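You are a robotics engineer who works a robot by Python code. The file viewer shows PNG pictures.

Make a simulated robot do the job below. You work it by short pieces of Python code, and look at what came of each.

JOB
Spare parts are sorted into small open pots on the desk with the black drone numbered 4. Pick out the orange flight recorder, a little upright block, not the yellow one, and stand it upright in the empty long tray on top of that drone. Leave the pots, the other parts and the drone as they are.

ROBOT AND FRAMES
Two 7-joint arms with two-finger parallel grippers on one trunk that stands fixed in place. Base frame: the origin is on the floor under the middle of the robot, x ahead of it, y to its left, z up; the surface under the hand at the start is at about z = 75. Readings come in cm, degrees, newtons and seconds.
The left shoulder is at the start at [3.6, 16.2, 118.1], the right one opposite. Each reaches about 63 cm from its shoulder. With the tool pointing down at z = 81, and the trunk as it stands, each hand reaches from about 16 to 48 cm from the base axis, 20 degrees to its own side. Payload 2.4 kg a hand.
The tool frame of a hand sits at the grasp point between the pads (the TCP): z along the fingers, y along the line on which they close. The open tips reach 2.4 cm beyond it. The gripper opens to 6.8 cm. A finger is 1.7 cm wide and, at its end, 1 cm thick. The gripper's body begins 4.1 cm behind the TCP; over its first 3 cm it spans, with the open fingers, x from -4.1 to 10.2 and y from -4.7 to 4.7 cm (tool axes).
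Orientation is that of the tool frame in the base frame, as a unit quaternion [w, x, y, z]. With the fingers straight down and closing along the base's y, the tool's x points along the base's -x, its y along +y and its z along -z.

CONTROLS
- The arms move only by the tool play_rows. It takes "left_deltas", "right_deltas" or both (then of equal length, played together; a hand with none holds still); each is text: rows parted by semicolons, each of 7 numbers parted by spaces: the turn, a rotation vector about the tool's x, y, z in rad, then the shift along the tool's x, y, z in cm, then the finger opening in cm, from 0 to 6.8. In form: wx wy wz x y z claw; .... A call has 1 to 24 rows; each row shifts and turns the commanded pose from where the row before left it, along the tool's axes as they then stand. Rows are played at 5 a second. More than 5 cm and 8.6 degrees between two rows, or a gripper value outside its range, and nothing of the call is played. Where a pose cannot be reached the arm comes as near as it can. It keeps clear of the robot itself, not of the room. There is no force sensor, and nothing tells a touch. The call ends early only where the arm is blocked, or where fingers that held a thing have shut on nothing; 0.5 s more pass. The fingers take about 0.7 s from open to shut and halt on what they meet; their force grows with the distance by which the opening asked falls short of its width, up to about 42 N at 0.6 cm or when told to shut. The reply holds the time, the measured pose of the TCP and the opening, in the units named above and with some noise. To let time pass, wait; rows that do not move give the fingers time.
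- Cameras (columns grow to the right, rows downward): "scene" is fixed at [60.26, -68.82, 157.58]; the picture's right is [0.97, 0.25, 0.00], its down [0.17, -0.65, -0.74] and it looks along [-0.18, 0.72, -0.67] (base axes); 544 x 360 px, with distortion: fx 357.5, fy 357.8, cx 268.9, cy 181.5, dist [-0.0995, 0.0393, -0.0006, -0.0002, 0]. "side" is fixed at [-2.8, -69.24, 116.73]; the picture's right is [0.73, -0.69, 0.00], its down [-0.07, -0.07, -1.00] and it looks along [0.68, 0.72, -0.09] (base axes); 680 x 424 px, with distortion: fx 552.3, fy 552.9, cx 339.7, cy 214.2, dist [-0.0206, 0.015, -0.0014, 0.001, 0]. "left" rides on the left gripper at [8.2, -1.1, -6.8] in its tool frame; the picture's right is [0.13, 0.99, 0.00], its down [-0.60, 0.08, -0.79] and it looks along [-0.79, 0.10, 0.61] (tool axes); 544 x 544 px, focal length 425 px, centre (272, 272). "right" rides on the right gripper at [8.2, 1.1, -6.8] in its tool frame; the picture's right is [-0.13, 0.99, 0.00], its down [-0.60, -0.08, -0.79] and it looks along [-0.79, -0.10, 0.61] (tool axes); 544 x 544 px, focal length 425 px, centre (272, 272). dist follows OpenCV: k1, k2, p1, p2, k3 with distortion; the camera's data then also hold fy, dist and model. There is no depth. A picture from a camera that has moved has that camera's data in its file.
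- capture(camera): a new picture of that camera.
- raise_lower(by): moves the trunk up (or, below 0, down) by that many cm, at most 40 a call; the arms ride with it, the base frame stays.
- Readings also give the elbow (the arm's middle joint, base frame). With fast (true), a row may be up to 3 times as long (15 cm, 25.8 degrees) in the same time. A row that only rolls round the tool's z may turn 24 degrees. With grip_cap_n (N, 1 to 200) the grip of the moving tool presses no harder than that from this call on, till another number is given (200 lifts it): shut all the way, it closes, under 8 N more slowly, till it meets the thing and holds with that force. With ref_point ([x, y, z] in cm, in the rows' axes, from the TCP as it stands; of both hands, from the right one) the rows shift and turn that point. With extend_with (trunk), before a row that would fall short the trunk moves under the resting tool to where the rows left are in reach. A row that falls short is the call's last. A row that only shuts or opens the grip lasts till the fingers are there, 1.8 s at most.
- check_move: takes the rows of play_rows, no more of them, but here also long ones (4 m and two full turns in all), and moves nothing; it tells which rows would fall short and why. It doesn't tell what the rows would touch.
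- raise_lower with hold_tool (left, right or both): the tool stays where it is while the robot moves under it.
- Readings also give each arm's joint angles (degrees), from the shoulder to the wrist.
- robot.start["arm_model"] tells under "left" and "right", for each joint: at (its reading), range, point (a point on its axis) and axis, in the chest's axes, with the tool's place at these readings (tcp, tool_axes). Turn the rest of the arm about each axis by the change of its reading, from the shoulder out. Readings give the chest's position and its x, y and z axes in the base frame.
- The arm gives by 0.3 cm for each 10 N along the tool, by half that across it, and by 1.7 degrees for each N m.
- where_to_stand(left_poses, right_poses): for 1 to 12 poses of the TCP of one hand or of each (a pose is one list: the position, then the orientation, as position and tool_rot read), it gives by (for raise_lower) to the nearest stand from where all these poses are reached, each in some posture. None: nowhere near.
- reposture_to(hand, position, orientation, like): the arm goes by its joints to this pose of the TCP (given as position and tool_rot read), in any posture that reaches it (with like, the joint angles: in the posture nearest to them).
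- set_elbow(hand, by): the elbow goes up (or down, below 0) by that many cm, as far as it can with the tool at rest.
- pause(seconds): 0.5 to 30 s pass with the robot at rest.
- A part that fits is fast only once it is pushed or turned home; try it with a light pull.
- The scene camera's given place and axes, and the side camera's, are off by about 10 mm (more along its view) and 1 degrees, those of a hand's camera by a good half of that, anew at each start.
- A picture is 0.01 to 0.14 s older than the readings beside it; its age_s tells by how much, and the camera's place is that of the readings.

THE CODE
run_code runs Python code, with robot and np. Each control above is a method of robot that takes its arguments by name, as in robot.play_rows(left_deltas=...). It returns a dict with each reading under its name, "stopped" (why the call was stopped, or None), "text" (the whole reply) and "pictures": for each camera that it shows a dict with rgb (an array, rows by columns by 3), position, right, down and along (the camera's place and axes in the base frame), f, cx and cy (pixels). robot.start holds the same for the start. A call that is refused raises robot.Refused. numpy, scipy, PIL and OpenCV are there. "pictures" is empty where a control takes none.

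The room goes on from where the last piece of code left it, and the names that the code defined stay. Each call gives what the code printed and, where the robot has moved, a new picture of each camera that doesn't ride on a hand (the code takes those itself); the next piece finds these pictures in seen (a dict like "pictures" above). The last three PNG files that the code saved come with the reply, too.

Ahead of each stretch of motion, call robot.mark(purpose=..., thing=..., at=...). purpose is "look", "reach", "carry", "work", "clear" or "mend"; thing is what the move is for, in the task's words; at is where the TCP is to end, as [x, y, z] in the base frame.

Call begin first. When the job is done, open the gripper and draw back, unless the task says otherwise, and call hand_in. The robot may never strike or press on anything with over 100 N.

Request:
begin()

```text
The code runs in /workdir/runs/start0.
time_s: 0.0
left_position: [27.71, 1.9, 126.46]
left_tool_rot: [-0.001, 0.0, 1.0, 0.001]
left_opening: 6.8
left_joint angles: [129.6, 17.4, -74.3, 86.3, -54.2, 115.0, -97.9]
left_elbow: [22.37, 21.06, 132.38]
right_position: [36.49, -26.93, 127.27]
right_tool_rot: [0.0, 0.001, 1.0, 0.001]
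right_opening: 6.76
right_joint angles: [147.3, 39.3, -121.6, 58.5, -58.9, 115.3, -165.1]
right_elbow: [16.61, -29.75, 133.46]
trunk travel left (down, up): [-39.5, 45.5]
chest position: [2.05, -0.16, 118.15]
chest axes: [[0.9976, 0.0003, -0.0699], [-0.0002, 1.0, 0.0013], [0.0699, -0.0013, 0.9976]]
at 0 s; pictures: scene, side
```

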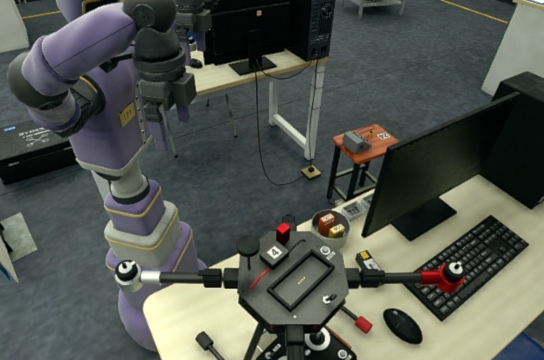

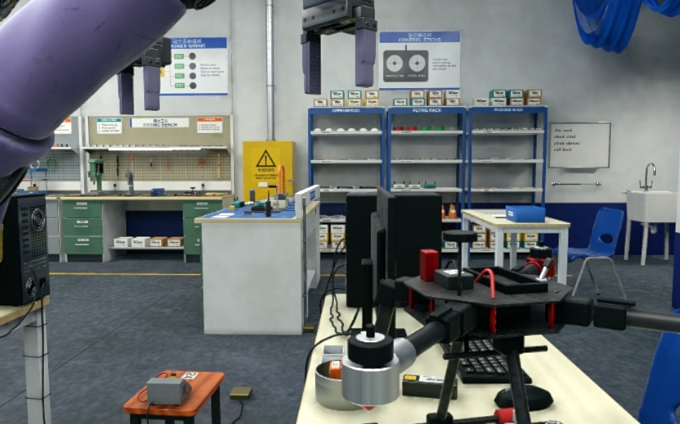

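```python
from PIL import Image
import cv2
print(robot.start.keys())
P=robot.start['pictures']
for k,v in P.items(): print(k,{a:b for a,b in v.items() if a!='rgb'})
def up(rgb,box,s,name):
    im=Image.fromarray(rgb).crop(box); im=im.resize((int(im.width*s),int(im.height*s)),Image.BICUBIC); im.save(name)
up(P['scene']['rgb'],(220,180,420,360),5,'a.png')
L0=robot.capture(camera='left')['pictures']['left']; R0=robot.capture(camera='right')['pictures']['right']
Image.fromarray(L0['rgb']).save('l.png');Image.fromarray(R0['rgb']).save('r.png')
print({a:b for a,b in R0.items() if a!='rgb'})
print(robot.start['arm_model'])
```

```text
dict_keys(['stopped', 'text', 'time_s', 'left_position', 'left_tool_rot', 'left_opening', 'left_joint angles', 'left_elbow', 'right_position', 'right_tool_rot', 'right_opening', 'right_joint angles', 'right_elbow', 'trunk travel left (down, up)', 'chest position', 'chest axes', 'pictures', 'arm_model'])
scene {'position': array([ 60.26, -68.82, 157.58]), 'right': array([0.9682, 0.2502, 0.    ]), 'down': array([ 0.1686, -0.6523, -0.739 ]), 'along': array([-0.1849,  0.7155, -0.6737]), 'f': 357.5, 'cx': 268.9, 'cy': 181.5, 'fy': 357.8, 'dist': array([-0.0995,  0.0393, -0.0006, -0.0002,  0.    ]), 'model': 'radial', 'age_s': 0.054}
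right {'position': array([ 28.2 , -25.92, 133.85]), 'right': array([1.300e-01, 9.915e-01, 3.000e-04]), 'down': array([ 0.6042, -0.0795,  0.7929]), 'along': array([ 0.7862, -0.1029, -0.6094]), 'f': 424.8, 'cx': 272.0, 'cy': 272.0, 'age_s': 0.041}
left {'position': array([ 19.53,   0.71, 133.29]), 'right': array([-0.1301,  0.9915,  0.0017]), 'down': array([0.6042, 0.0779, 0.7929]), 'along': array([ 0.7861,  0.1041, -0.6093]), 'f': 424.8, 'cx': 272.0, 'cy': 272.0, 'age_s': 0.036}
side {'position': array([ -2.8 , -69.24, 116.73]), 'right': array([ 0.7279, -0.6857,  0.    ]), 'down': array([-0.0651, -0.0691, -0.9955]), 'along': array([ 0.6826,  0.7246, -0.0949]), 'f': 552.3, 'cx': 339.7, 'cy': 214.2, 'fy': 552.9, 'dist': array([-0.0206,  0.015 , -0.0014,  0.001 ,  0.    ]), 'model': 'radial', 'age_s': 0.062}
{'position': array([ 28.2 , -25.92, 133.85]), 'right': array([1.300e-01, 9.915e-01, 3.000e-04]), 'down': array([ 0.6042, -0.0795,  0.7929]), 'along': array([ 0.7862, -0.1029, -0.6094]), 'f': 424.8, 'cx': 272.0, 'cy': 272.0, 'age_s': 0.041}
{'left': {'at': [129.61, 17.4, -74.26, 86.31, -54.16, 115.03, -97.9], 'range': [[-66.0, 170.0], [-23.0, 147.0], [-147.0, 147.0], [2.0, 144.0], [-164.0, 164.0], [-115.0, 115.0], [-172.0, 172.0]], 'point': [[1.46, 10.27, -0.01], [1.46, 16.38, -0.01], [6.72, 18.53, 4.37], [19.1, 21.15, 15.64], [21.68, 15.75, 20.23], [23.08, 2.29, 26.72], [23.49, 2.28, 21.24]], 'axis': [[-0.0001, -1.0, 0.0013], [-0.6411, 0.0011, 0.7675], [-0.7323, -0.2998, -0.6114], [0.6793, -0.2599, -0.6863], [-0.0939, 0.8967, -0.4325], [0.9878, 0.1383, 0.0722], [-0.0731, 0.0015, 0.9973]], 'slides': [False, False, False, False, False, False, False], 'tcp': [24.3, 2.26, 10.17], 'tool_axes': [[-0.9973, -0.0008, -0.0731], [-0.0007, 1.0, -0.0016], [0.0731, -0.0015, -0.9973]]},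 'right': {'at': [147.33, 39.26, -121.63, 58.48, -58.92, 115.26, -165.13], 'range': [[-66.0, 170.0], [-23.0, 147.0], [-147.0, 147.0], [2.0, 144.0], [-164.0, 164.0], [-115.0, 115.0], [-172.0, 172.0]], 'point': [[1.46, -9.95, 0.02], [1.46, -16.07, 0.03], [4.44, -20.6, 4.72], [13.3, -29.46, 16.14], [19.17, -30.14, 20.82], [31.79, -26.66, 28.17], [32.19, -26.67, 22.68]], 'axis': [[-0.0001, -1.0, 0.0013], [0.8442, -0.0008, -0.536], [0.415, -0.6321, 0.6544], [-0.5408, 0.4071, 0.7361], [0.8406, 0.2317, 0.4895], [-0.2546, 0.9668, -0.0204], [0.0735, -0.0017, -0.9973]], 'slides': [False, False, False, False, False, False, False], 'tcp': [33.01, -26.69, 11.61], 'tool_axes': [[-0.9973, 0.0013, -0.0735], [0.0015, 1.0, -0.0016], [0.0735, -0.0017, -0.9973]]}}
at 0 s; pictures: a.png, l.png, r.png
```

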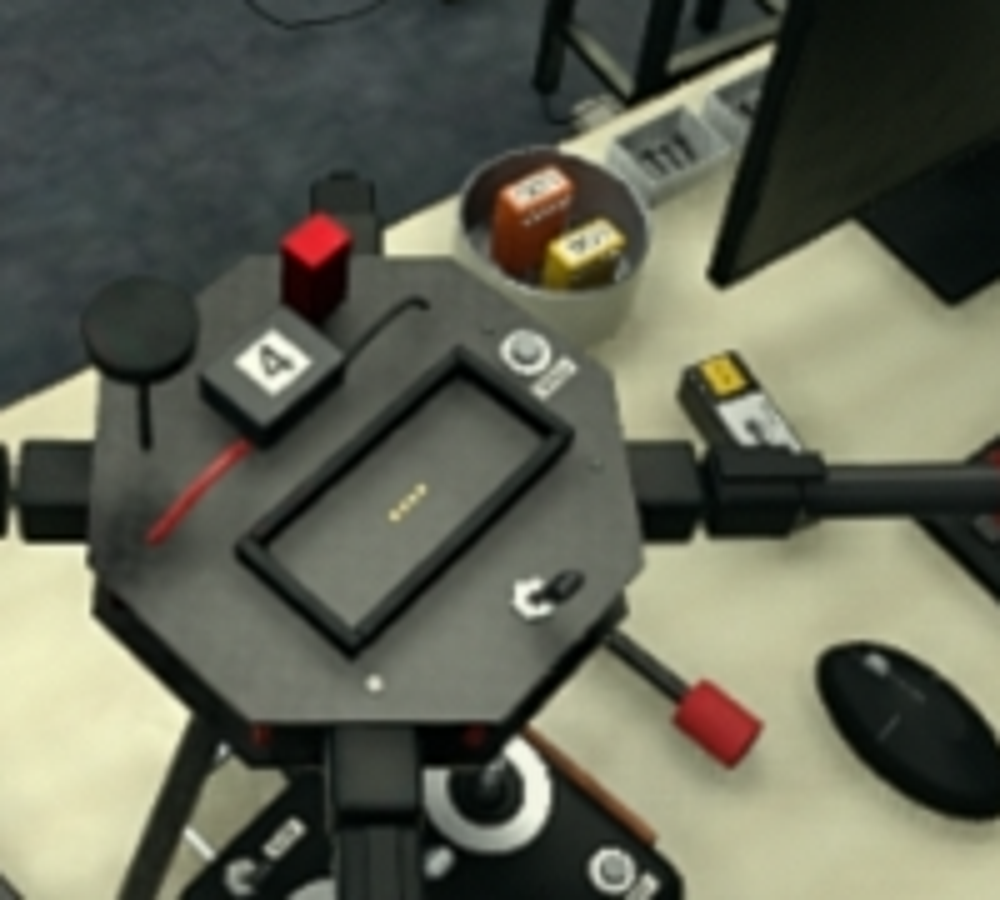

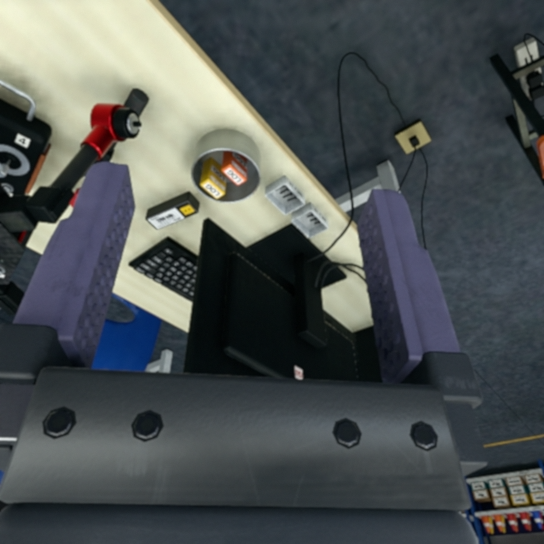

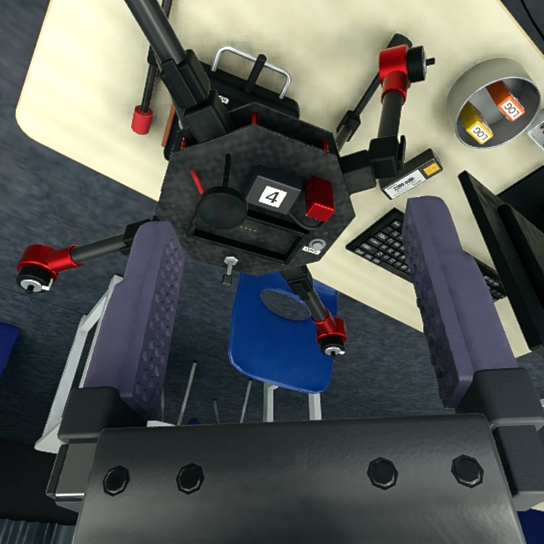

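```python
up(L0['rgb'],(170,110,290,230),8,'a.png')
up(R0['rgb'],(424,40,544,160),8,'b.png')
up(P['side']['rgb'],(290,200,630,424),3,'c.png')
```

```text
at 0 s; pictures: a.png, b.png, c.png
```

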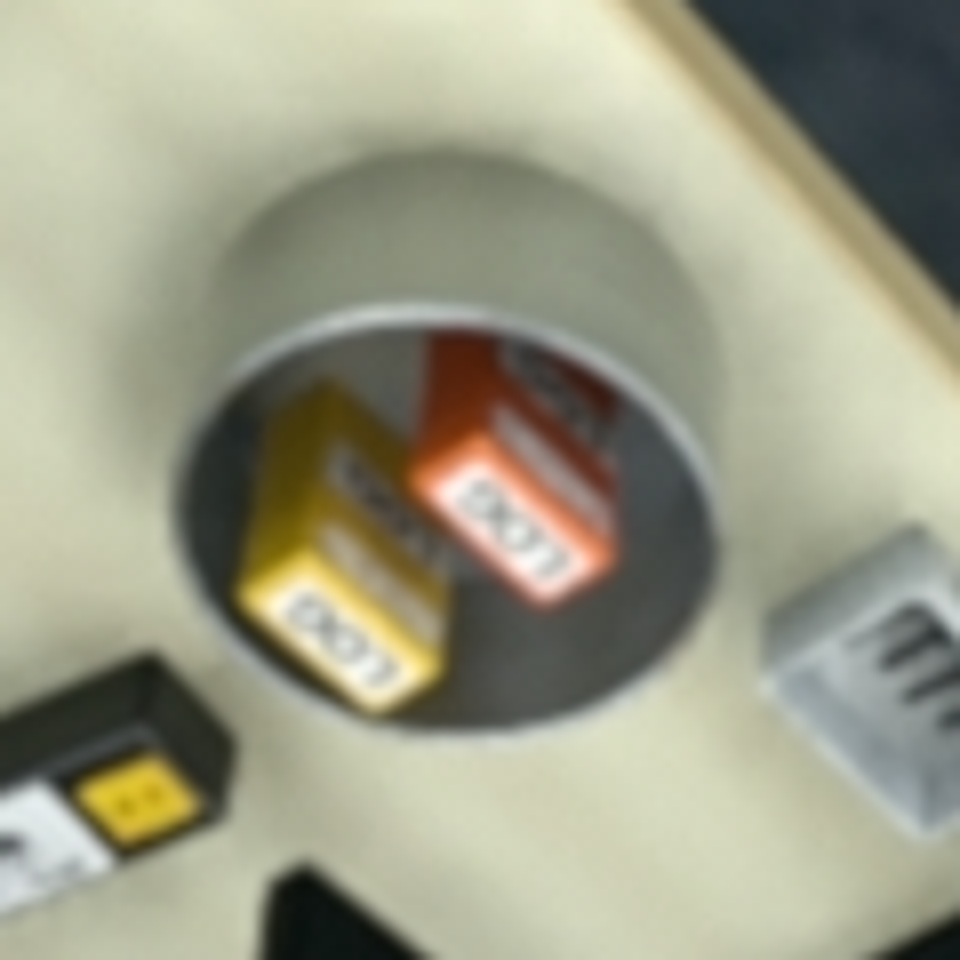

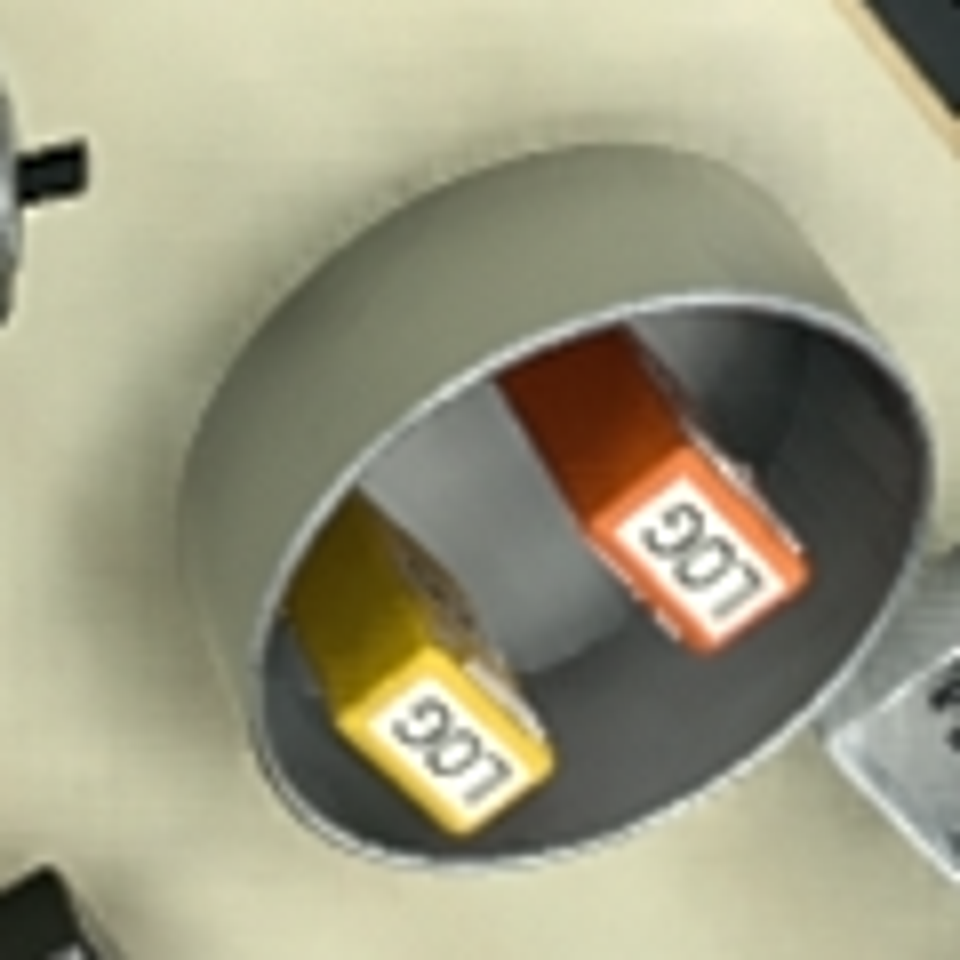

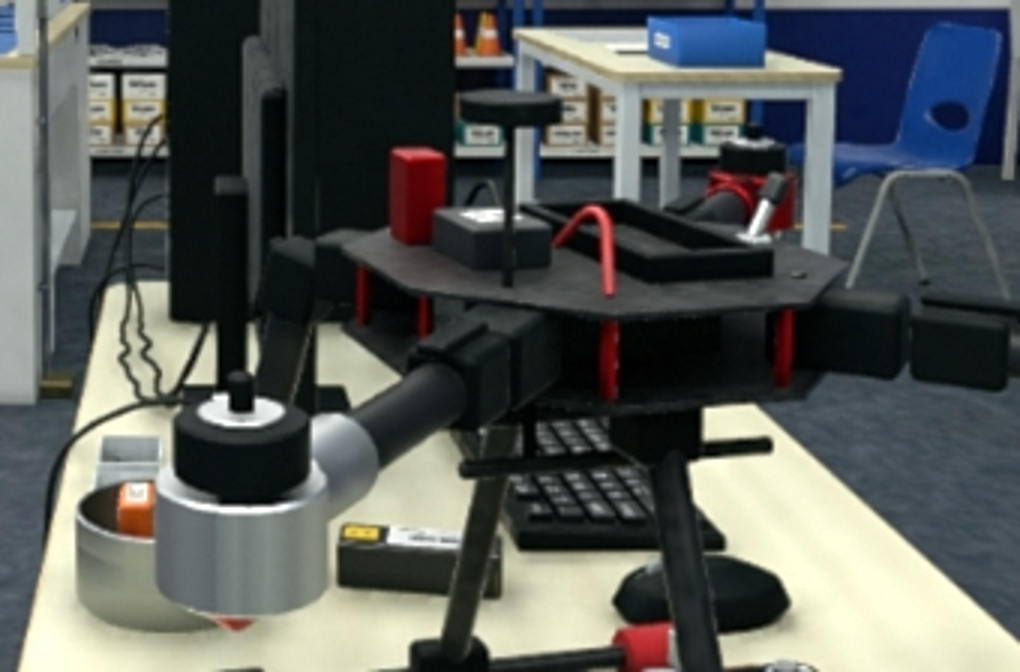

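```python
from scipy.spatial.transform import Rotation as Rot
from scipy.optimize import least_squares
np.set_printoptions(precision=2,suppress=True)
def ray(c,uv):
    fy=c.get('fy',c['f'])
    if 'dist' in c:
        K=np.array([[c['f'],0,c['cx']],[0,fy,c['cy']],[0,0,1]])
        x,y=cv2.undistortPoints(np.array([[uv]],float),K,np.array(c['dist'])).ravel()
    else: x,y=(uv[0]-c['cx'])/c['f'],(uv[1]-c['cy'])/fy
    d=np.array(c['along'])+x*np.array(c['right'])+y*np.array(c['down'])
    return np.array(c['position']),d/np.linalg.norm(d)
def proj(c,p):
    q=np.array(p,float)-c['position']; x,y,z=q@c['right'],q@c['down'],q@c['along']; x=x/z;y=y/z
    if 'dist' in c:
        k1,k2,p1,p2,k3=c['dist']; r=x*x+y*y; g=1+k1*r+k2*r*r
        x,y=x*g+2*p1*x*y+p2*(r+2*x*x),y*g+p1*(r+2*y*y)+2*p2*x*y
    return np.array([c['cx']+c['f']*x,c['cy']+c.get('fy',c['f'])*y]).T
def tri(*obs):
    A=np.zeros((3,3));b=np.zeros(3)
    for c,uv in obs:
        o,d=ray(c,uv);M=np.eye(3)-np.outer(d,d);A+=M;b+=M@o
    p=np.linalg.solve(A,b)
    return p,[np.round(proj(c,p)-uv,1).tolist() for c,uv in obs]
def onz(c,uv,z):
    o,d=ray(c,uv);return o+d*(z-o[2])/d[2]
S0=P['scene'];D0=P['side']
l=lambda u,v:(170+u/8,110+v/8); r=lambda u,v:(424+u/8,40+v/8); s=lambda u,v:(220+u/5,180+v/5); sd=lambda u,v:(290+u/3,200+v/3)
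orange=[(l(410,478),r(585,525),s(511,212)),(l(482,427),r(688,443),s(499,192)),(l(620,552),r(812,573),s(555,166)),(l(545,610),r(708,658),s(574,185))]
yellow=[(l(238,596),r(334,720),s(562,265)),(l(310,545),r(430,643),s(547,243)),(l(445,665),r(557,762),s(607,218)),(l(373,718),r(462,838),s(627,238))]
for nm,L in (('o',orange),('y',yellow)):
  for a,b,c in L: print(nm,tri((L0,a),(R0,b)),tri((L0,a),(R0,b),(S0,c)))
up(R0['rgb'],(150,100,370,300),4.5,'a.png')
up(S0['rgb'],(305,200,355,255),16,'b.png')
```

```text
o (array([61.52, -1.24, 83.11]), [[0.6, 4.6], [-1.1, -5.3]]) (array([59.43, -2.15, 84.76]), [[-6.1, -0.0], [0.3, -12.8], [5.0, -3.5]])
o (array([60.32,  0.03, 82.98]), [[0.6, 4.9], [-1.1, -5.6]]) (array([58.45, -0.84, 84.51]), [[-5.4, 0.7], [0.5, -12.6], [4.4, -3.0]])
o (array([63.03,  2.79, 82.86]), [[0.5, 4.7], [-1.1, -5.5]]) (array([61.11,  1.87, 84.41]), [[-5.0, 1.1], [0.9, -11.7], [4.0, -2.8]])
o (array([64.3 ,  1.45, 83.18]), [[0.5, 4.2], [-1.0, -4.9]]) (array([62.34,  0.56, 84.66]), [[-5.0, 0.5], [0.5, -11.1], [4.2, -3.0]])
y (array([64.74, -4.43, 83.14]), [[0.6, 4.3], [-1.1, -4.8]]) (array([62.57, -5.2 , 84.75]), [[-5.8, -0.1], [-0.0, -11.6], [5.0, -3.5]])
y (array([63.57, -3.08, 82.89]), [[0.6, 4.6], [-1.1, -5.1]]) (array([61.51, -3.85, 84.51]), [[-5.4, 0.6], [0.4, -11.7], [4.6, -3.0]])
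y (array([66.16, -0.4 , 83.  ]), [[0.5, 4.3], [-1.1, -4.9]]) (array([64.33, -1.16, 84.32]), [[-4.5, 0.9], [-0.1, -10.4], [3.9, -2.9]])
y (array([67.35, -1.76, 83.34]), [[0.5, 3.9], [-1.0, -4.4]]) (array([65.53, -2.48, 84.57]), [[-4.5, 0.4], [-0.4, -9.8], [4.1, -3.1]])
at 0 s; pictures: a.png, b.png
```

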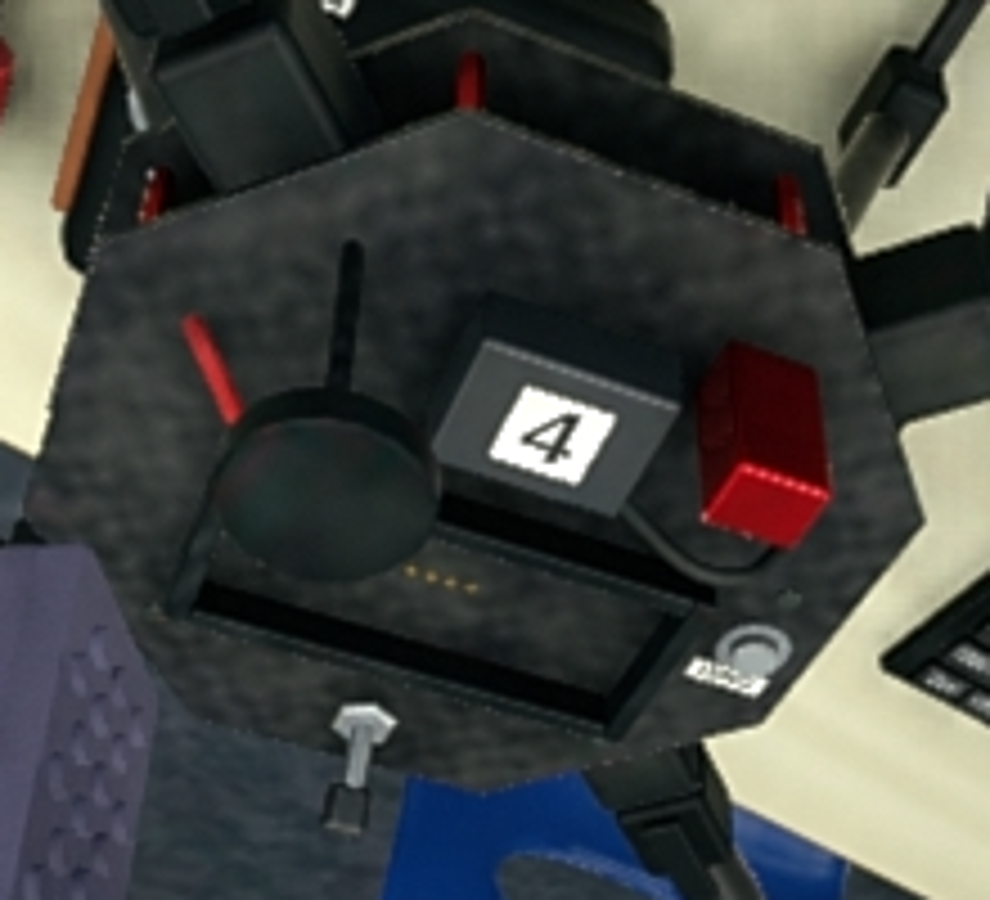

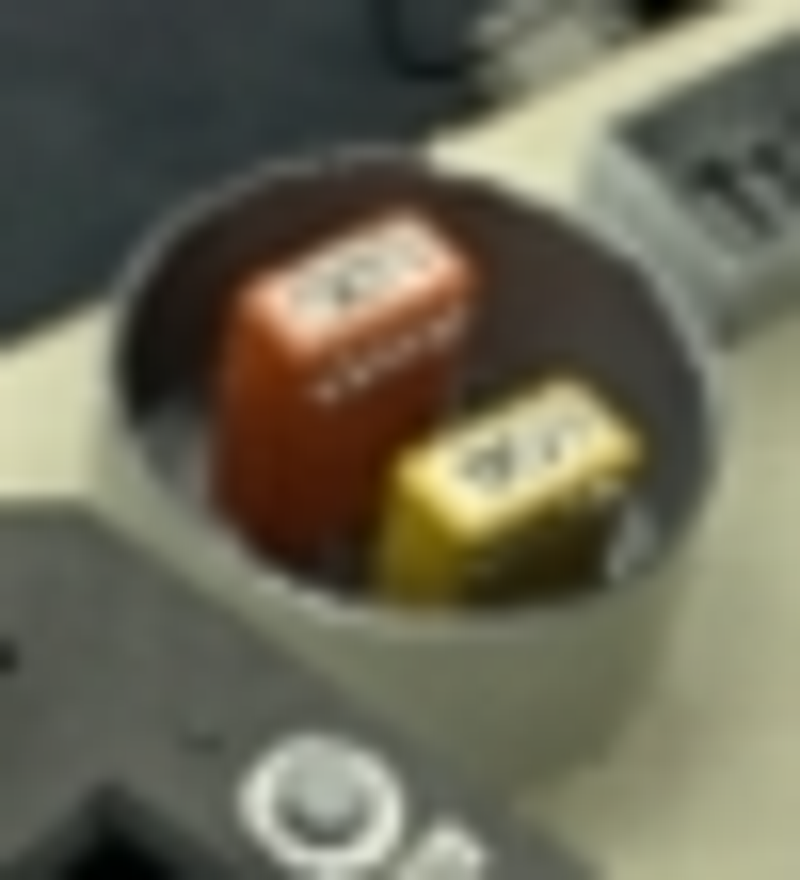

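```python
up(L0['rgb'],(0,60,250,310),4,'a.png')
up(R0['rgb'],(320,10,544,310),4,'b.png')
up(S0['rgb'],(300,160,544,360),4,'c.png')
```

```text
at 0 s; pictures: a.png, b.png, c.png
```

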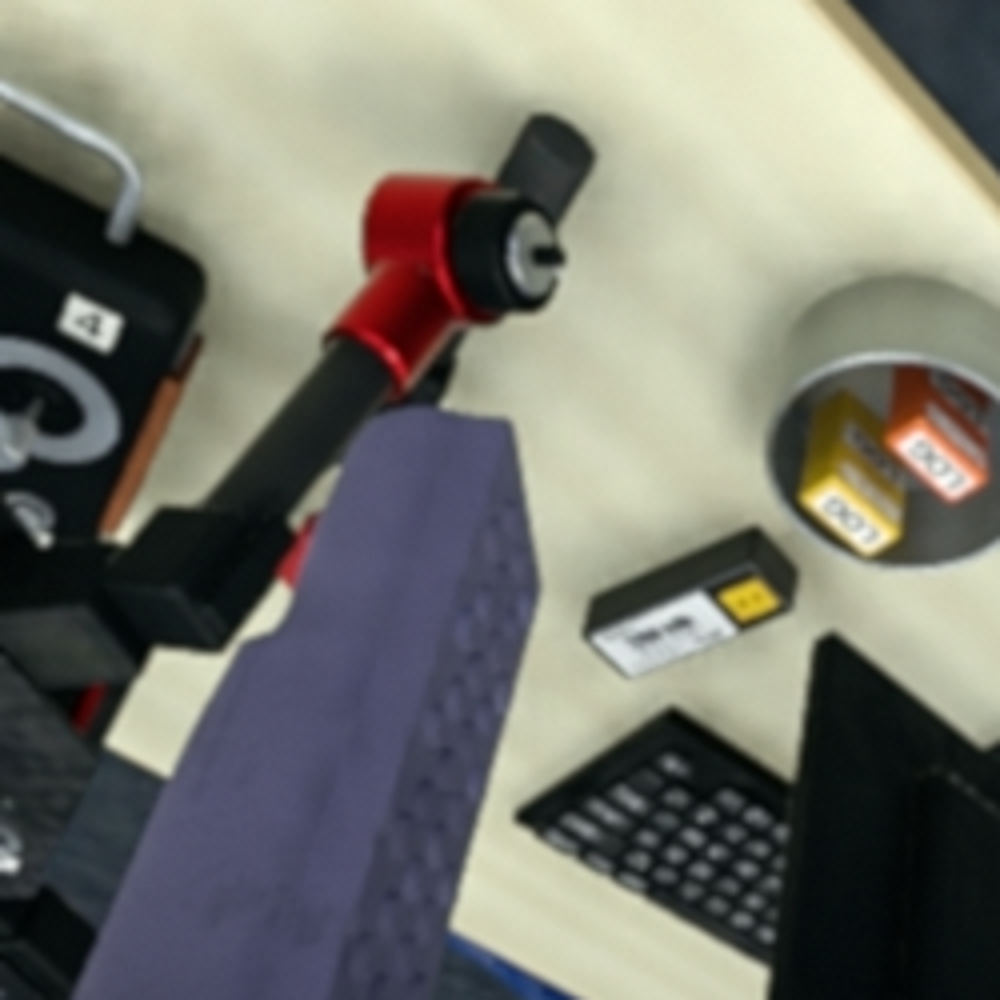

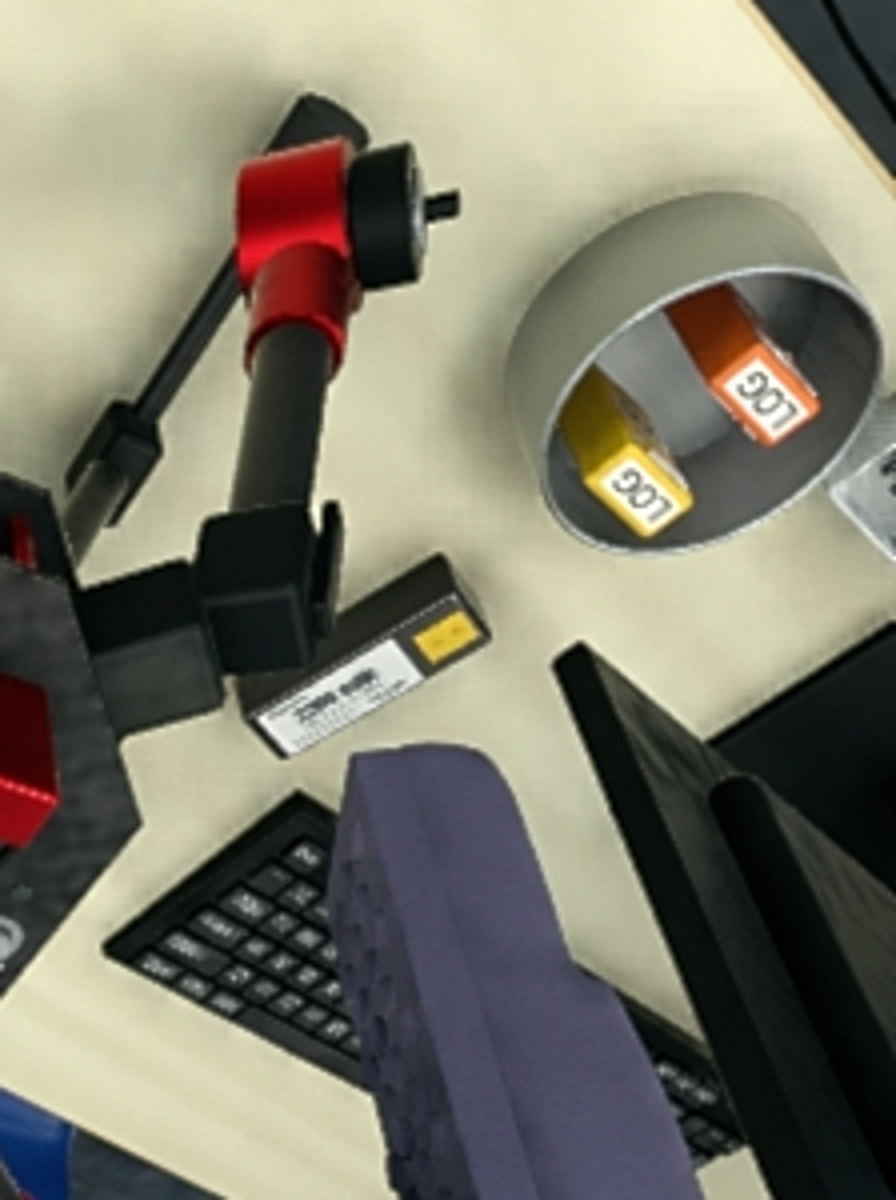

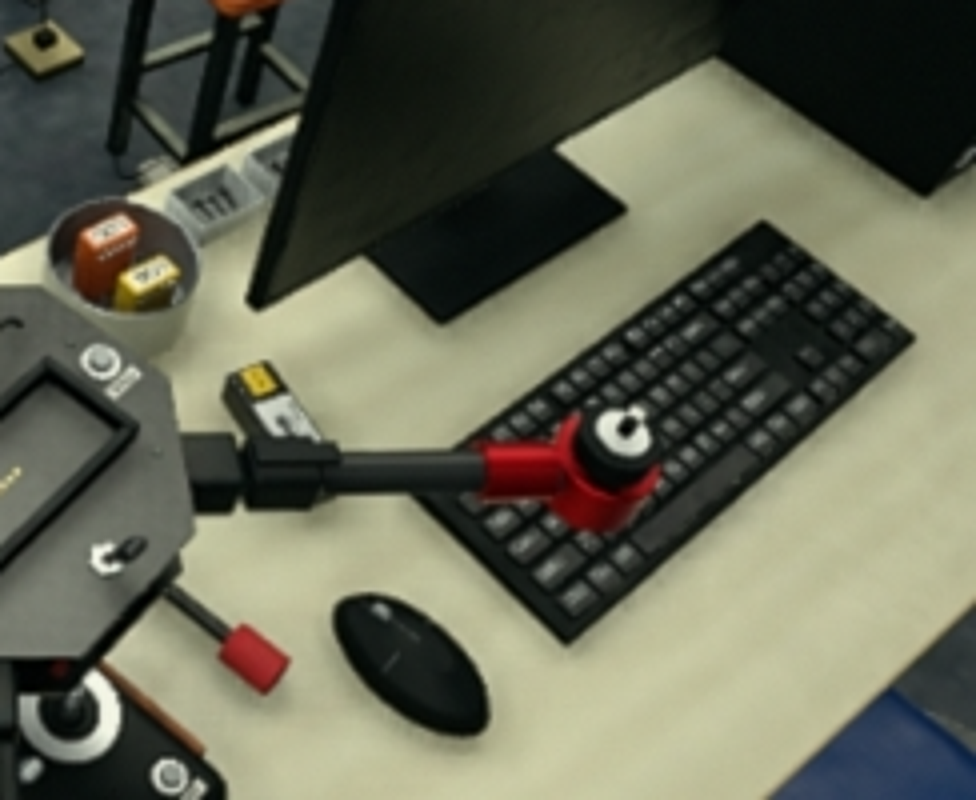

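```python
up(D0['rgb'],(90,0,400,130),4,'a.png')
up(S0['rgb'],(100,0,260,160),6,'b.png')
up(S0['rgb'],(230,210,360,340),8,'c.png')
```

```text
at 0 s; pictures: a.png, b.png, c.png
```

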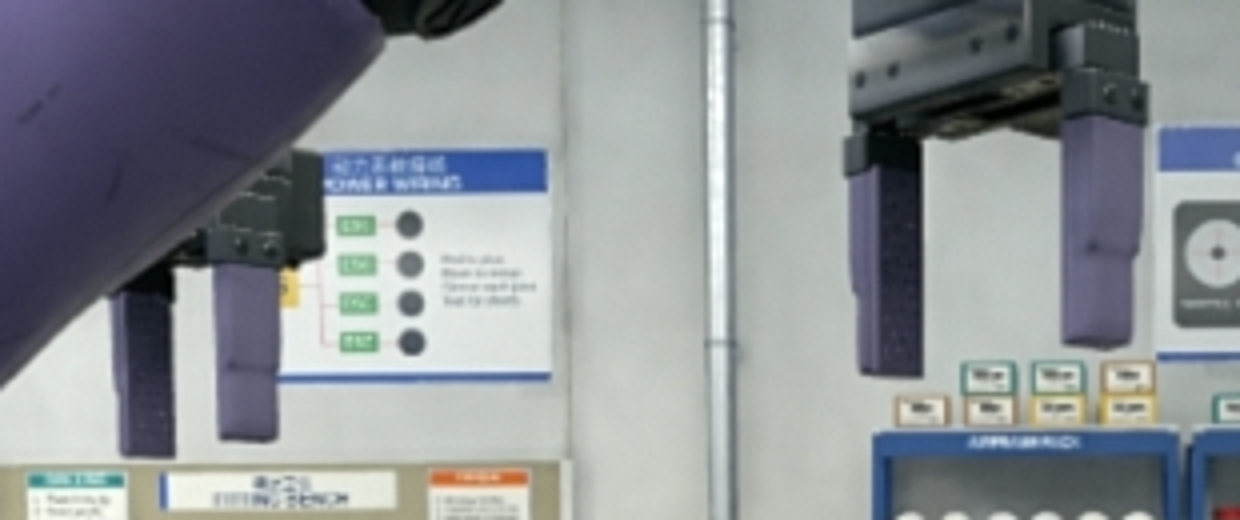

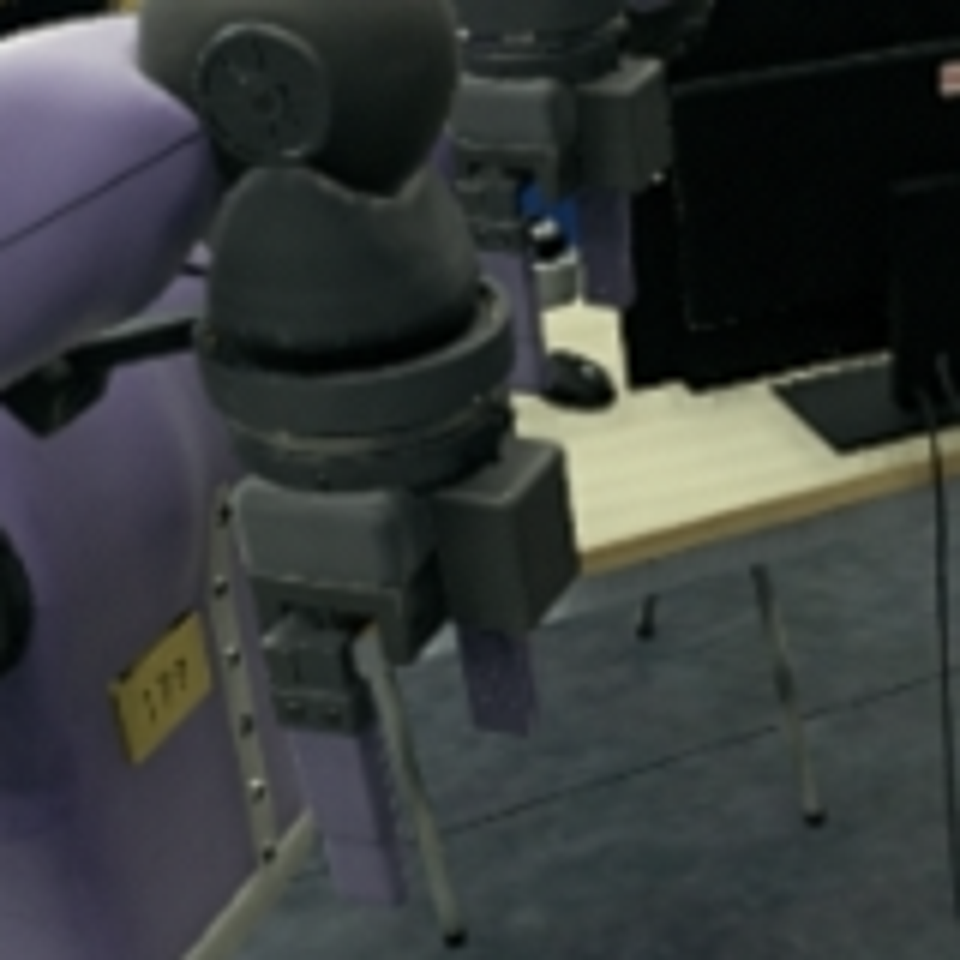

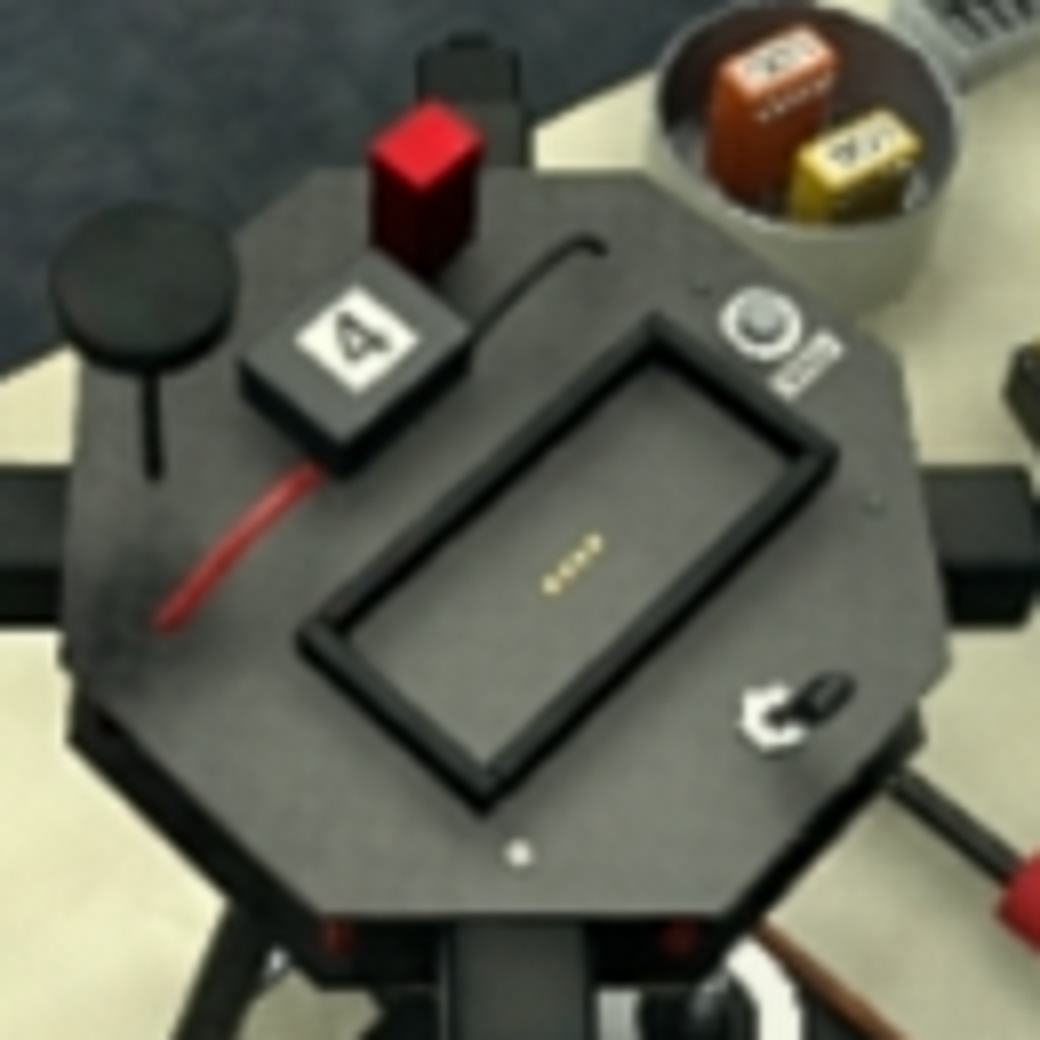

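```python
def Rq(q): return Rot.from_quat([q[1],q[2],q[3],q[0]])
def qR(R): q=R.as_quat(); return [float(q[3]),float(q[0]),float(q[1]),float(q[2])]
st=robot.start
for nm,c in (('left',L0),('right',R0)):
    p=np.array(st[nm+'_position']);R=Rq(st[nm+'_tool_rot'])
    for t in ([.85,-3.4,2.4],[-.85,-3.4,2.4],[.85,3.4,2.4],[-.85,3.4,2.4]): print(nm,t,proj(c,p+R.apply(t)))
im=Image.new('RGB',(1200,1200))
for i,(c,b) in enumerate(((L0,(70,150,170,250)),(L0,(330,170,430,270)),(R0,(110,200,210,300)),(R0,(380,180,480,280)))):
    im.paste(Image.fromarray(c['rgb']).crop(b).resize((600,600),Image.BICUBIC),((i%2)*600,(i//2)*600))
im.save('a.png')
up(R0['rgb'],(0,220,360,380),3,'b.png')
```

```text
left [0.85, -3.4, 2.4] [151.85 155.16]
left [-0.85, -3.4, 2.4] [157.21 202.51]
left [0.85, 3.4, 2.4] [400.53 181.42]
left [-0.85, 3.4, 2.4] [380.37 223.59]
right [0.85, -3.4, 2.4] [149.24 189.58]
right [-0.85, -3.4, 2.4] [168.81 231.27]
right [0.85, 3.4, 2.4] [400.15 164.38]
right [-0.85, 3.4, 2.4] [393.8  211.13]
at 0 s; pictures: a.png, b.png
```

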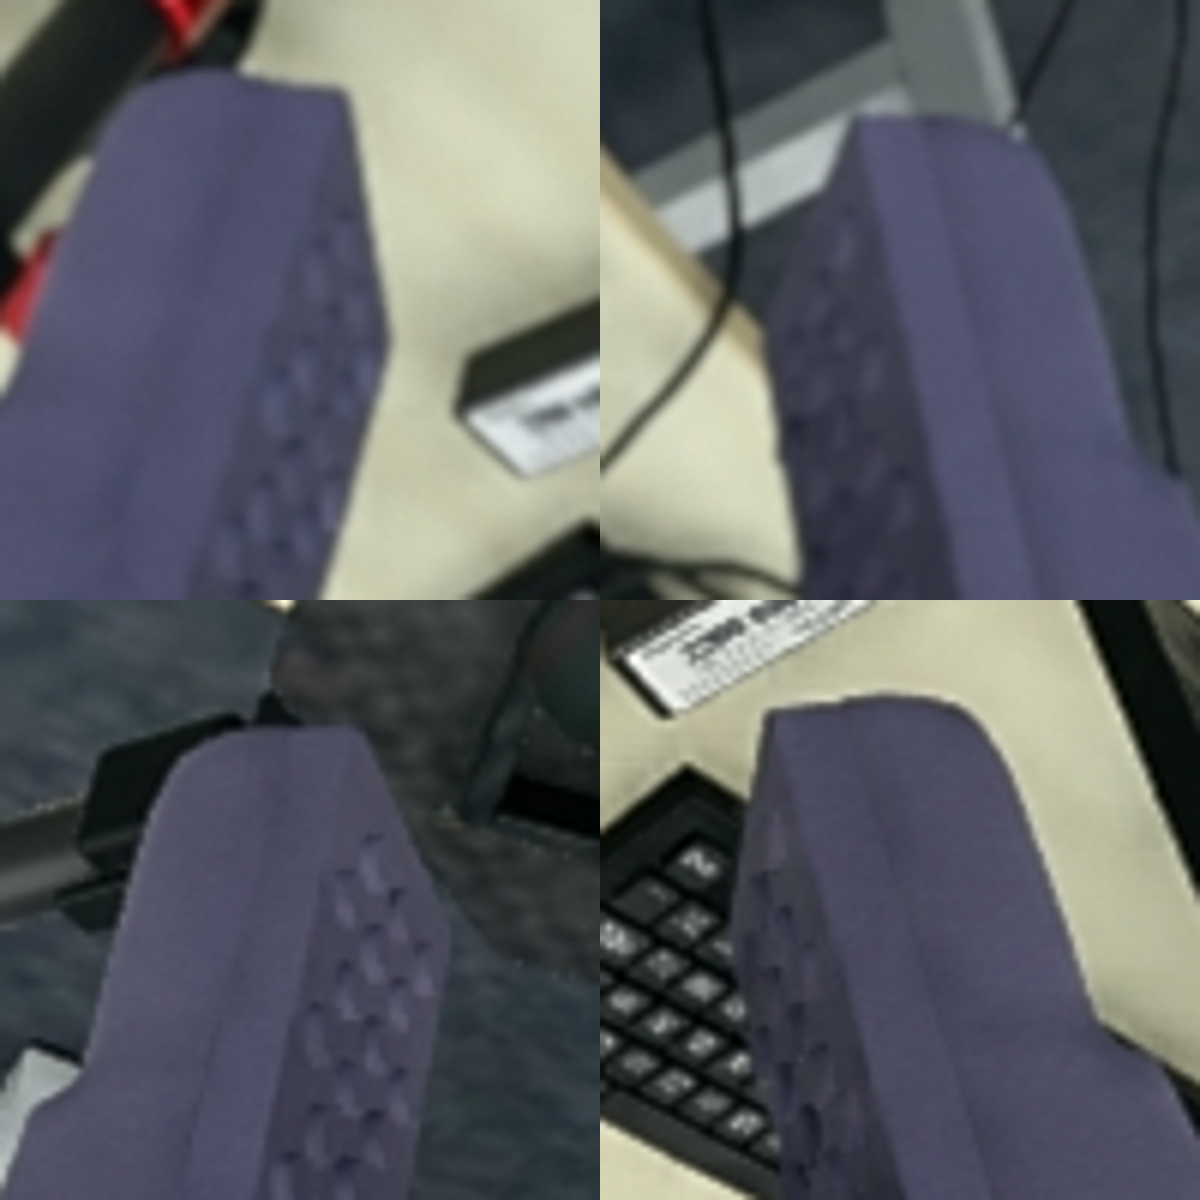

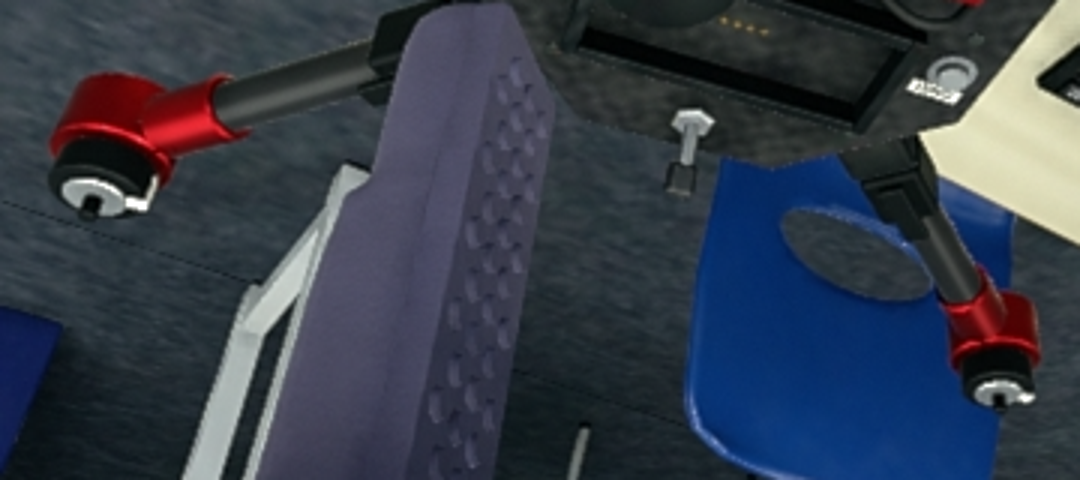

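```python
# views: name -> (camera dict, mount key, tool pose or None)
def pose_of(d,h): return np.array(d[h+'_position'],float),Rq(d[h+'_tool_rot'])
V={'L':(L0,'left',pose_of(st,'left')),'R':(R0,'right',pose_of(st,'right')),'S':(S0,'scene',None),'D':(D0,'side',None)}
pts={}
for nm,Ls in (('o',orange),('y',yellow)):
    for i,(a,b,c) in enumerate(Ls): pts[nm+str(i)]={'L':a,'R':b,'S':c}
r2=lambda u,v:(150+u/4.5,100+v/4.5); s2=lambda u,v:(230+u/8,210+v/8); l3=lambda u,v:(u/4,60+v/4); r3=lambda u,v:(320+u/4,10+v/4); s3=lambda u,v:(300+u/4,160+v/4)
pts.update({
'batt':{'L':l3(748,600),'R':r3(447,638),'S':s3(258,380),'D':sd(362,533)},
'four':{'R':r2(553,435),'S':s2(357,338),'D':sd(490,215)},
'redtop':{'R':r2(766,505),'S':s2(427,144),'D':sd(418,151)},
'mast':{'R':r2(352,245),'S':s2(154,476),'D':sd(507,285)},
'gps':{'R':r2(326,499),'S':s2(144,279),'D':sd(511,96)},
'wire':{'R':r2(191,319),'S':s2(165,625),'D':sd(609,295)},
'button':{'R':r2(756,655),'S':s2(763,318)},
'switch':{'R':r2(365,720),'S':s2(773,716),'D':sd(754,237)},
'switchtop':{'R':r2(343,815),'S':s2(838,690),'D':sd(778,178)},
'gold':{'R':r2(442,580),'S':s2(574,564)},
'trayA':{'R':r2(613,742),'S':s2(838,450)},
'motor':{'R':(1000/3,220+405/3),'S':s3(632,420),'D':sd(752,127)},
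'kb':{'L':l3(516,818),'R':r3(102,950),'S':s3(568,640)},
'mon':{'L':l3(825,637),'R':r3(568,650),'S':s3(255,303)},
'fold':{'L':l3(562,257),'R':r3(459,203)},
'sock':{'L':(413,137),'S':s3(44,48),'D':(241,392)},
})
known=[('D',(90+892/4,375/4),(36.49,-23.03,124.87)),('D',(90+1098/4,346/4),(36.49,-30.83,124.87)),('D',(90+147/4,456/4),(27.71,5.8,124.06)),('D',(90+248/4,440/4),(27.71,-2.0,124.06)),
('S',(100+367/6,900/6),(36.49,-31.2,124.95)),('S',(100+502/6,732/6),(36.49,-23.55,124.87)),('S',(100+607/6,305/6),(27.71,5.3,124.06))]
fing=[('L',(127.8,165.3),(1,-1),3.4),('L',(135.2,207.5),(-1,-1),3.4),('L',(372.2,189.7),(1,1),3.4),('R',(169.7,221.2),(1,-1),3.39),('R',(185.3,255.8),(-1,-1),3.39),('R',(408,198.7),(1,1),3.39),('R',(401.7,235.8),(-1,1),3.39)]
screws={'L':[(59,422),(147,426),(347,433),(424,436)],'R':[(116,480),(190,478),(383,473),(467,471)]}
keys=['left','right','scene','side']
def corr(c,m):
    B=np.array([c['right'],c['down'],c['along']]).T
    B2=B@Rot.from_rotvec(np.radians(m[3:])).as_matrix()
    d=dict(c); d['position']=np.array(c['position'])+B@m[:3]; d['right'],d['down'],d['along']=B2.T; return d
sig={}
def BA(extra=None,verbose=True):
    names=list(pts)
    x0=np.concatenate([np.zeros(24),[.8,2.4,2,-4.7,3.5,1.8]]+[tri(*[(V[k][0],uv) for k,uv in pts[n].items()])[0] for n in names])
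    def unpack(x):
        M={k:x[6*i:6*i+6] for i,k in enumerate(keys)}
        return M,{k:corr(v[0],M[v[1]]) for k,v in V.items()},x[24:30],{n:x[30+3*i:33+3*i] for i,n in enumerate(names)}
    def res(x):
        M,C,g,X=unpack(x); r=[]
        for k in keys:
            r+=list(M[k]/([.55]*6 if k in('left','right') else [1,1,1.5,1,1,1]))
        r+=[(g[0]-.82)/.08,(g[1]-2.4)/.08]
        for n in names:
            for k,uv in pts[n].items(): r+=list((proj(C[k],X[n])-uv)/sig.get(n,.7))
        for k,uv,p in known: r+=list((proj(C[k],p)-uv)/1.0)
        for k,uv,(a,b),h in fing:
            p,R=V[k][2]; r+=list((proj(C[k],p+R.apply([a*g[0],b*h,g[1]]))-uv)/(2 if a>0 else 4))
        for k,Ls in screws.items():
            p,R=V[k][2]
            for uv,y in zip(Ls,(-g[4],-g[5],g[5],g[4])): r+=list((proj(C[k],p+R.apply([g[2],y,g[3]]))-uv)/2.5)
        for nm in 'oy':
            for i in range(1,4): r.append((X[nm+str(i)][2]-X[nm+'0'][2])/.1)
        r.append((X['mast'][2]-X['wire'][2])/.15)
        if extra: r+=list(extra(M,C,X))
        return np.array(r)
    o=least_squares(res,x0,loss='soft_l1',f_scale=2)
    M,C,g,X=unpack(o.x)
    sd_=np.sqrt(np.diag(np.linalg.inv(o.jac.T@o.jac)))
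    if verbose:
        print('cost',o.cost,len(o.fun),len(x0)); print(M,g)
        for i,n in enumerate(names): print(n,X[n],sd_[30+3*i:33+3*i],{k:np.round(proj(C[k],X[n])-uv,1).tolist() for k,uv in pts[n].items()})
    return M,C,X
M,C,X=BA()
for k,uv,p in known: print(k,proj(C[k],p)-uv)
```

```text
cost 97.26698922118906 215 102
{'left': array([ 0.69, -0.17, -0.23, -0.01,  0.15,  0.02]), 'right': array([-0.41, -0.69, -0.59,  0.41,  0.05, -0.27]), 'scene': array([ 0.44, -1.05,  1.72, -1.1 ,  1.65, -0.41]), 'side': array([ 0.15, -0.11, -0.18,  0.66, -0.33,  0.08])} [ 0.8   2.41  2.05 -4.82  2.75  1.51]
o0 [61.7  -0.59 81.35] [0.38 0.23 0.44] {'L': [0.2, -0.2], 'R': [-0.2, -0.4], 'S': [1.1, 0.0]}
o1 [60.45  0.69 81.32] [0.37 0.24 0.44] {'L': [0.0, 0.4], 'R': [-0.1, -0.1], 'S': [-0.3, -0.2]}
o2 [63.18  3.51 81.29] [0.39 0.26 0.45] {'L': [-0.1, 0.5], 'R': [-0.0, -0.0], 'S': [-0.7, -0.4]}
o3 [64.61  2.22 81.37] [0.4  0.25 0.45] {'L': [0.3, -0.3], 'R': [-0.3, 0.1], 'S': [-0.0, -0.1]}
y0 [64.94 -3.87 81.46] [0.39 0.23 0.45] {'L': [-0.1, -0.4], 'R': [0.2, -0.3], 'S': [1.3, 0.5]}
y1 [63.63 -2.54 81.43] [0.38 0.23 0.45] {'L': [-0.4, 0.3], 'R': [0.4, -0.2], 'S': [0.0, 0.3]}
y2 [66.43  0.25 81.4 ] [0.41 0.25 0.46] {'L': [-0.1, 0.4], 'R': [0.0, 0.2], 'S': [-0.8, -0.3]}
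y3 [67.82 -1.07 81.47] [0.42 0.25 0.46] {'L': [0.4, -0.3], 'R': [-0.2, 0.3], 'S': [-0.2, 0.1]}
batt [73.95 -6.37 78.42] [0.47 0.25 0.5 ] {'L': [0.3, 0.1], 'R': [-0.1, -0.3], 'S': [-0.3, -0.8], 'D': [1.0, 0.0]}
four [ 53.67 -29.57 104.05] [0.21 0.12 0.21] {'R': [0.1, -0.4], 'S': [0.2, -0.1], 'D': [0.4, -0.4]}
redtop [ 54.19 -25.38 106.15] [0.21 0.11 0.2 ] {'R': [0.1, 0.0], 'S': [-0.2, -0.2], 'D': [0.2, 0.1]}
mast [ 49.86 -33.09 102.28] [0.2  0.13 0.2 ] {'R': [0.1, -0.2], 'S': [0.0, -0.2], 'D': [0.3, -0.2]}
gps [ 49.8  -33.07 109.53] [0.17 0.11 0.16] {'R': [-0.3, 0.1], 'S': [0.3, -0.1], 'D': [-0.4, 0.2]}
wire [ 51.17 -36.7  102.32] [0.2  0.15 0.21] {'R': [0.1, -0.5], 'S': [0.3, 0.3], 'D': [0.2, -0.4]}
button [ 62.54 -25.72 102.73] [0.29 0.15 0.28] {'R': [-0.1, -0.1], 'S': [0.2, -0.2]}
switch [ 64.08 -35.76 102.52] [0.29 0.18 0.26] {'R': [-0.2, 0.0], 'S': [0.2, 0.2], 'D': [-0.4, -0.0]}
switchtop [ 64.99 -36.32 104.96] [0.29 0.18 0.26] {'R': [0.1, 1.1], 'S': [-0.6, 0.4], 'D': [-0.3, 0.6]}
gold [ 59.39 -32.96 102.33] [0.27 0.16 0.27] {'R': [-0.2, -0.2], 'S': [0.3, -0.3]}
trayA [ 64.58 -29.44 103.45] [0.3  0.16 0.28] {'R': [-0.1, -0.1], 'S': [0.1, -0.1]}
motor [ 86.39 -24.39 104.06] [0.49 0.24 0.38] {'R': [0.6, 0.3], 'S': [-0.5, 0.0], 'D': [0.7, 0.2]}
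kb [ 94.33 -19.65  76.  ] [0.67 0.3  0.65] {'L': [-0.3, -0.2], 'R': [0.3, -0.0], 'S': [0.2, -0.0]}
mon [72.8  -2.7  81.34] [0.47 0.26 0.51] {'L': [0.4, -0.0], 'R': [-0.2, 0.5], 'S': [-0.8, 0.4]}
fold [ 52.65 -10.99  85.14] [0.3  0.17 0.4 ] {'L': [-0.0, -0.1], 'R': [0.0, 0.1]}
sock [61.1  32.65 67.66] [0.57 0.55 0.7 ] {'L': [-0.4, -0.2], 'S': [17.3, 7.1], 'D': [-3.9, -0.9]}
D [-0.14 -0.06]
D [-0.3  -0.71]
D [0.35 1.21]
D [-0.26  0.76]
S [0.35 0.46]
S [-0.63 -0.09]
S [-1.27 -1.53]
at 0 s; pictures: none, as the robot has not moved
```

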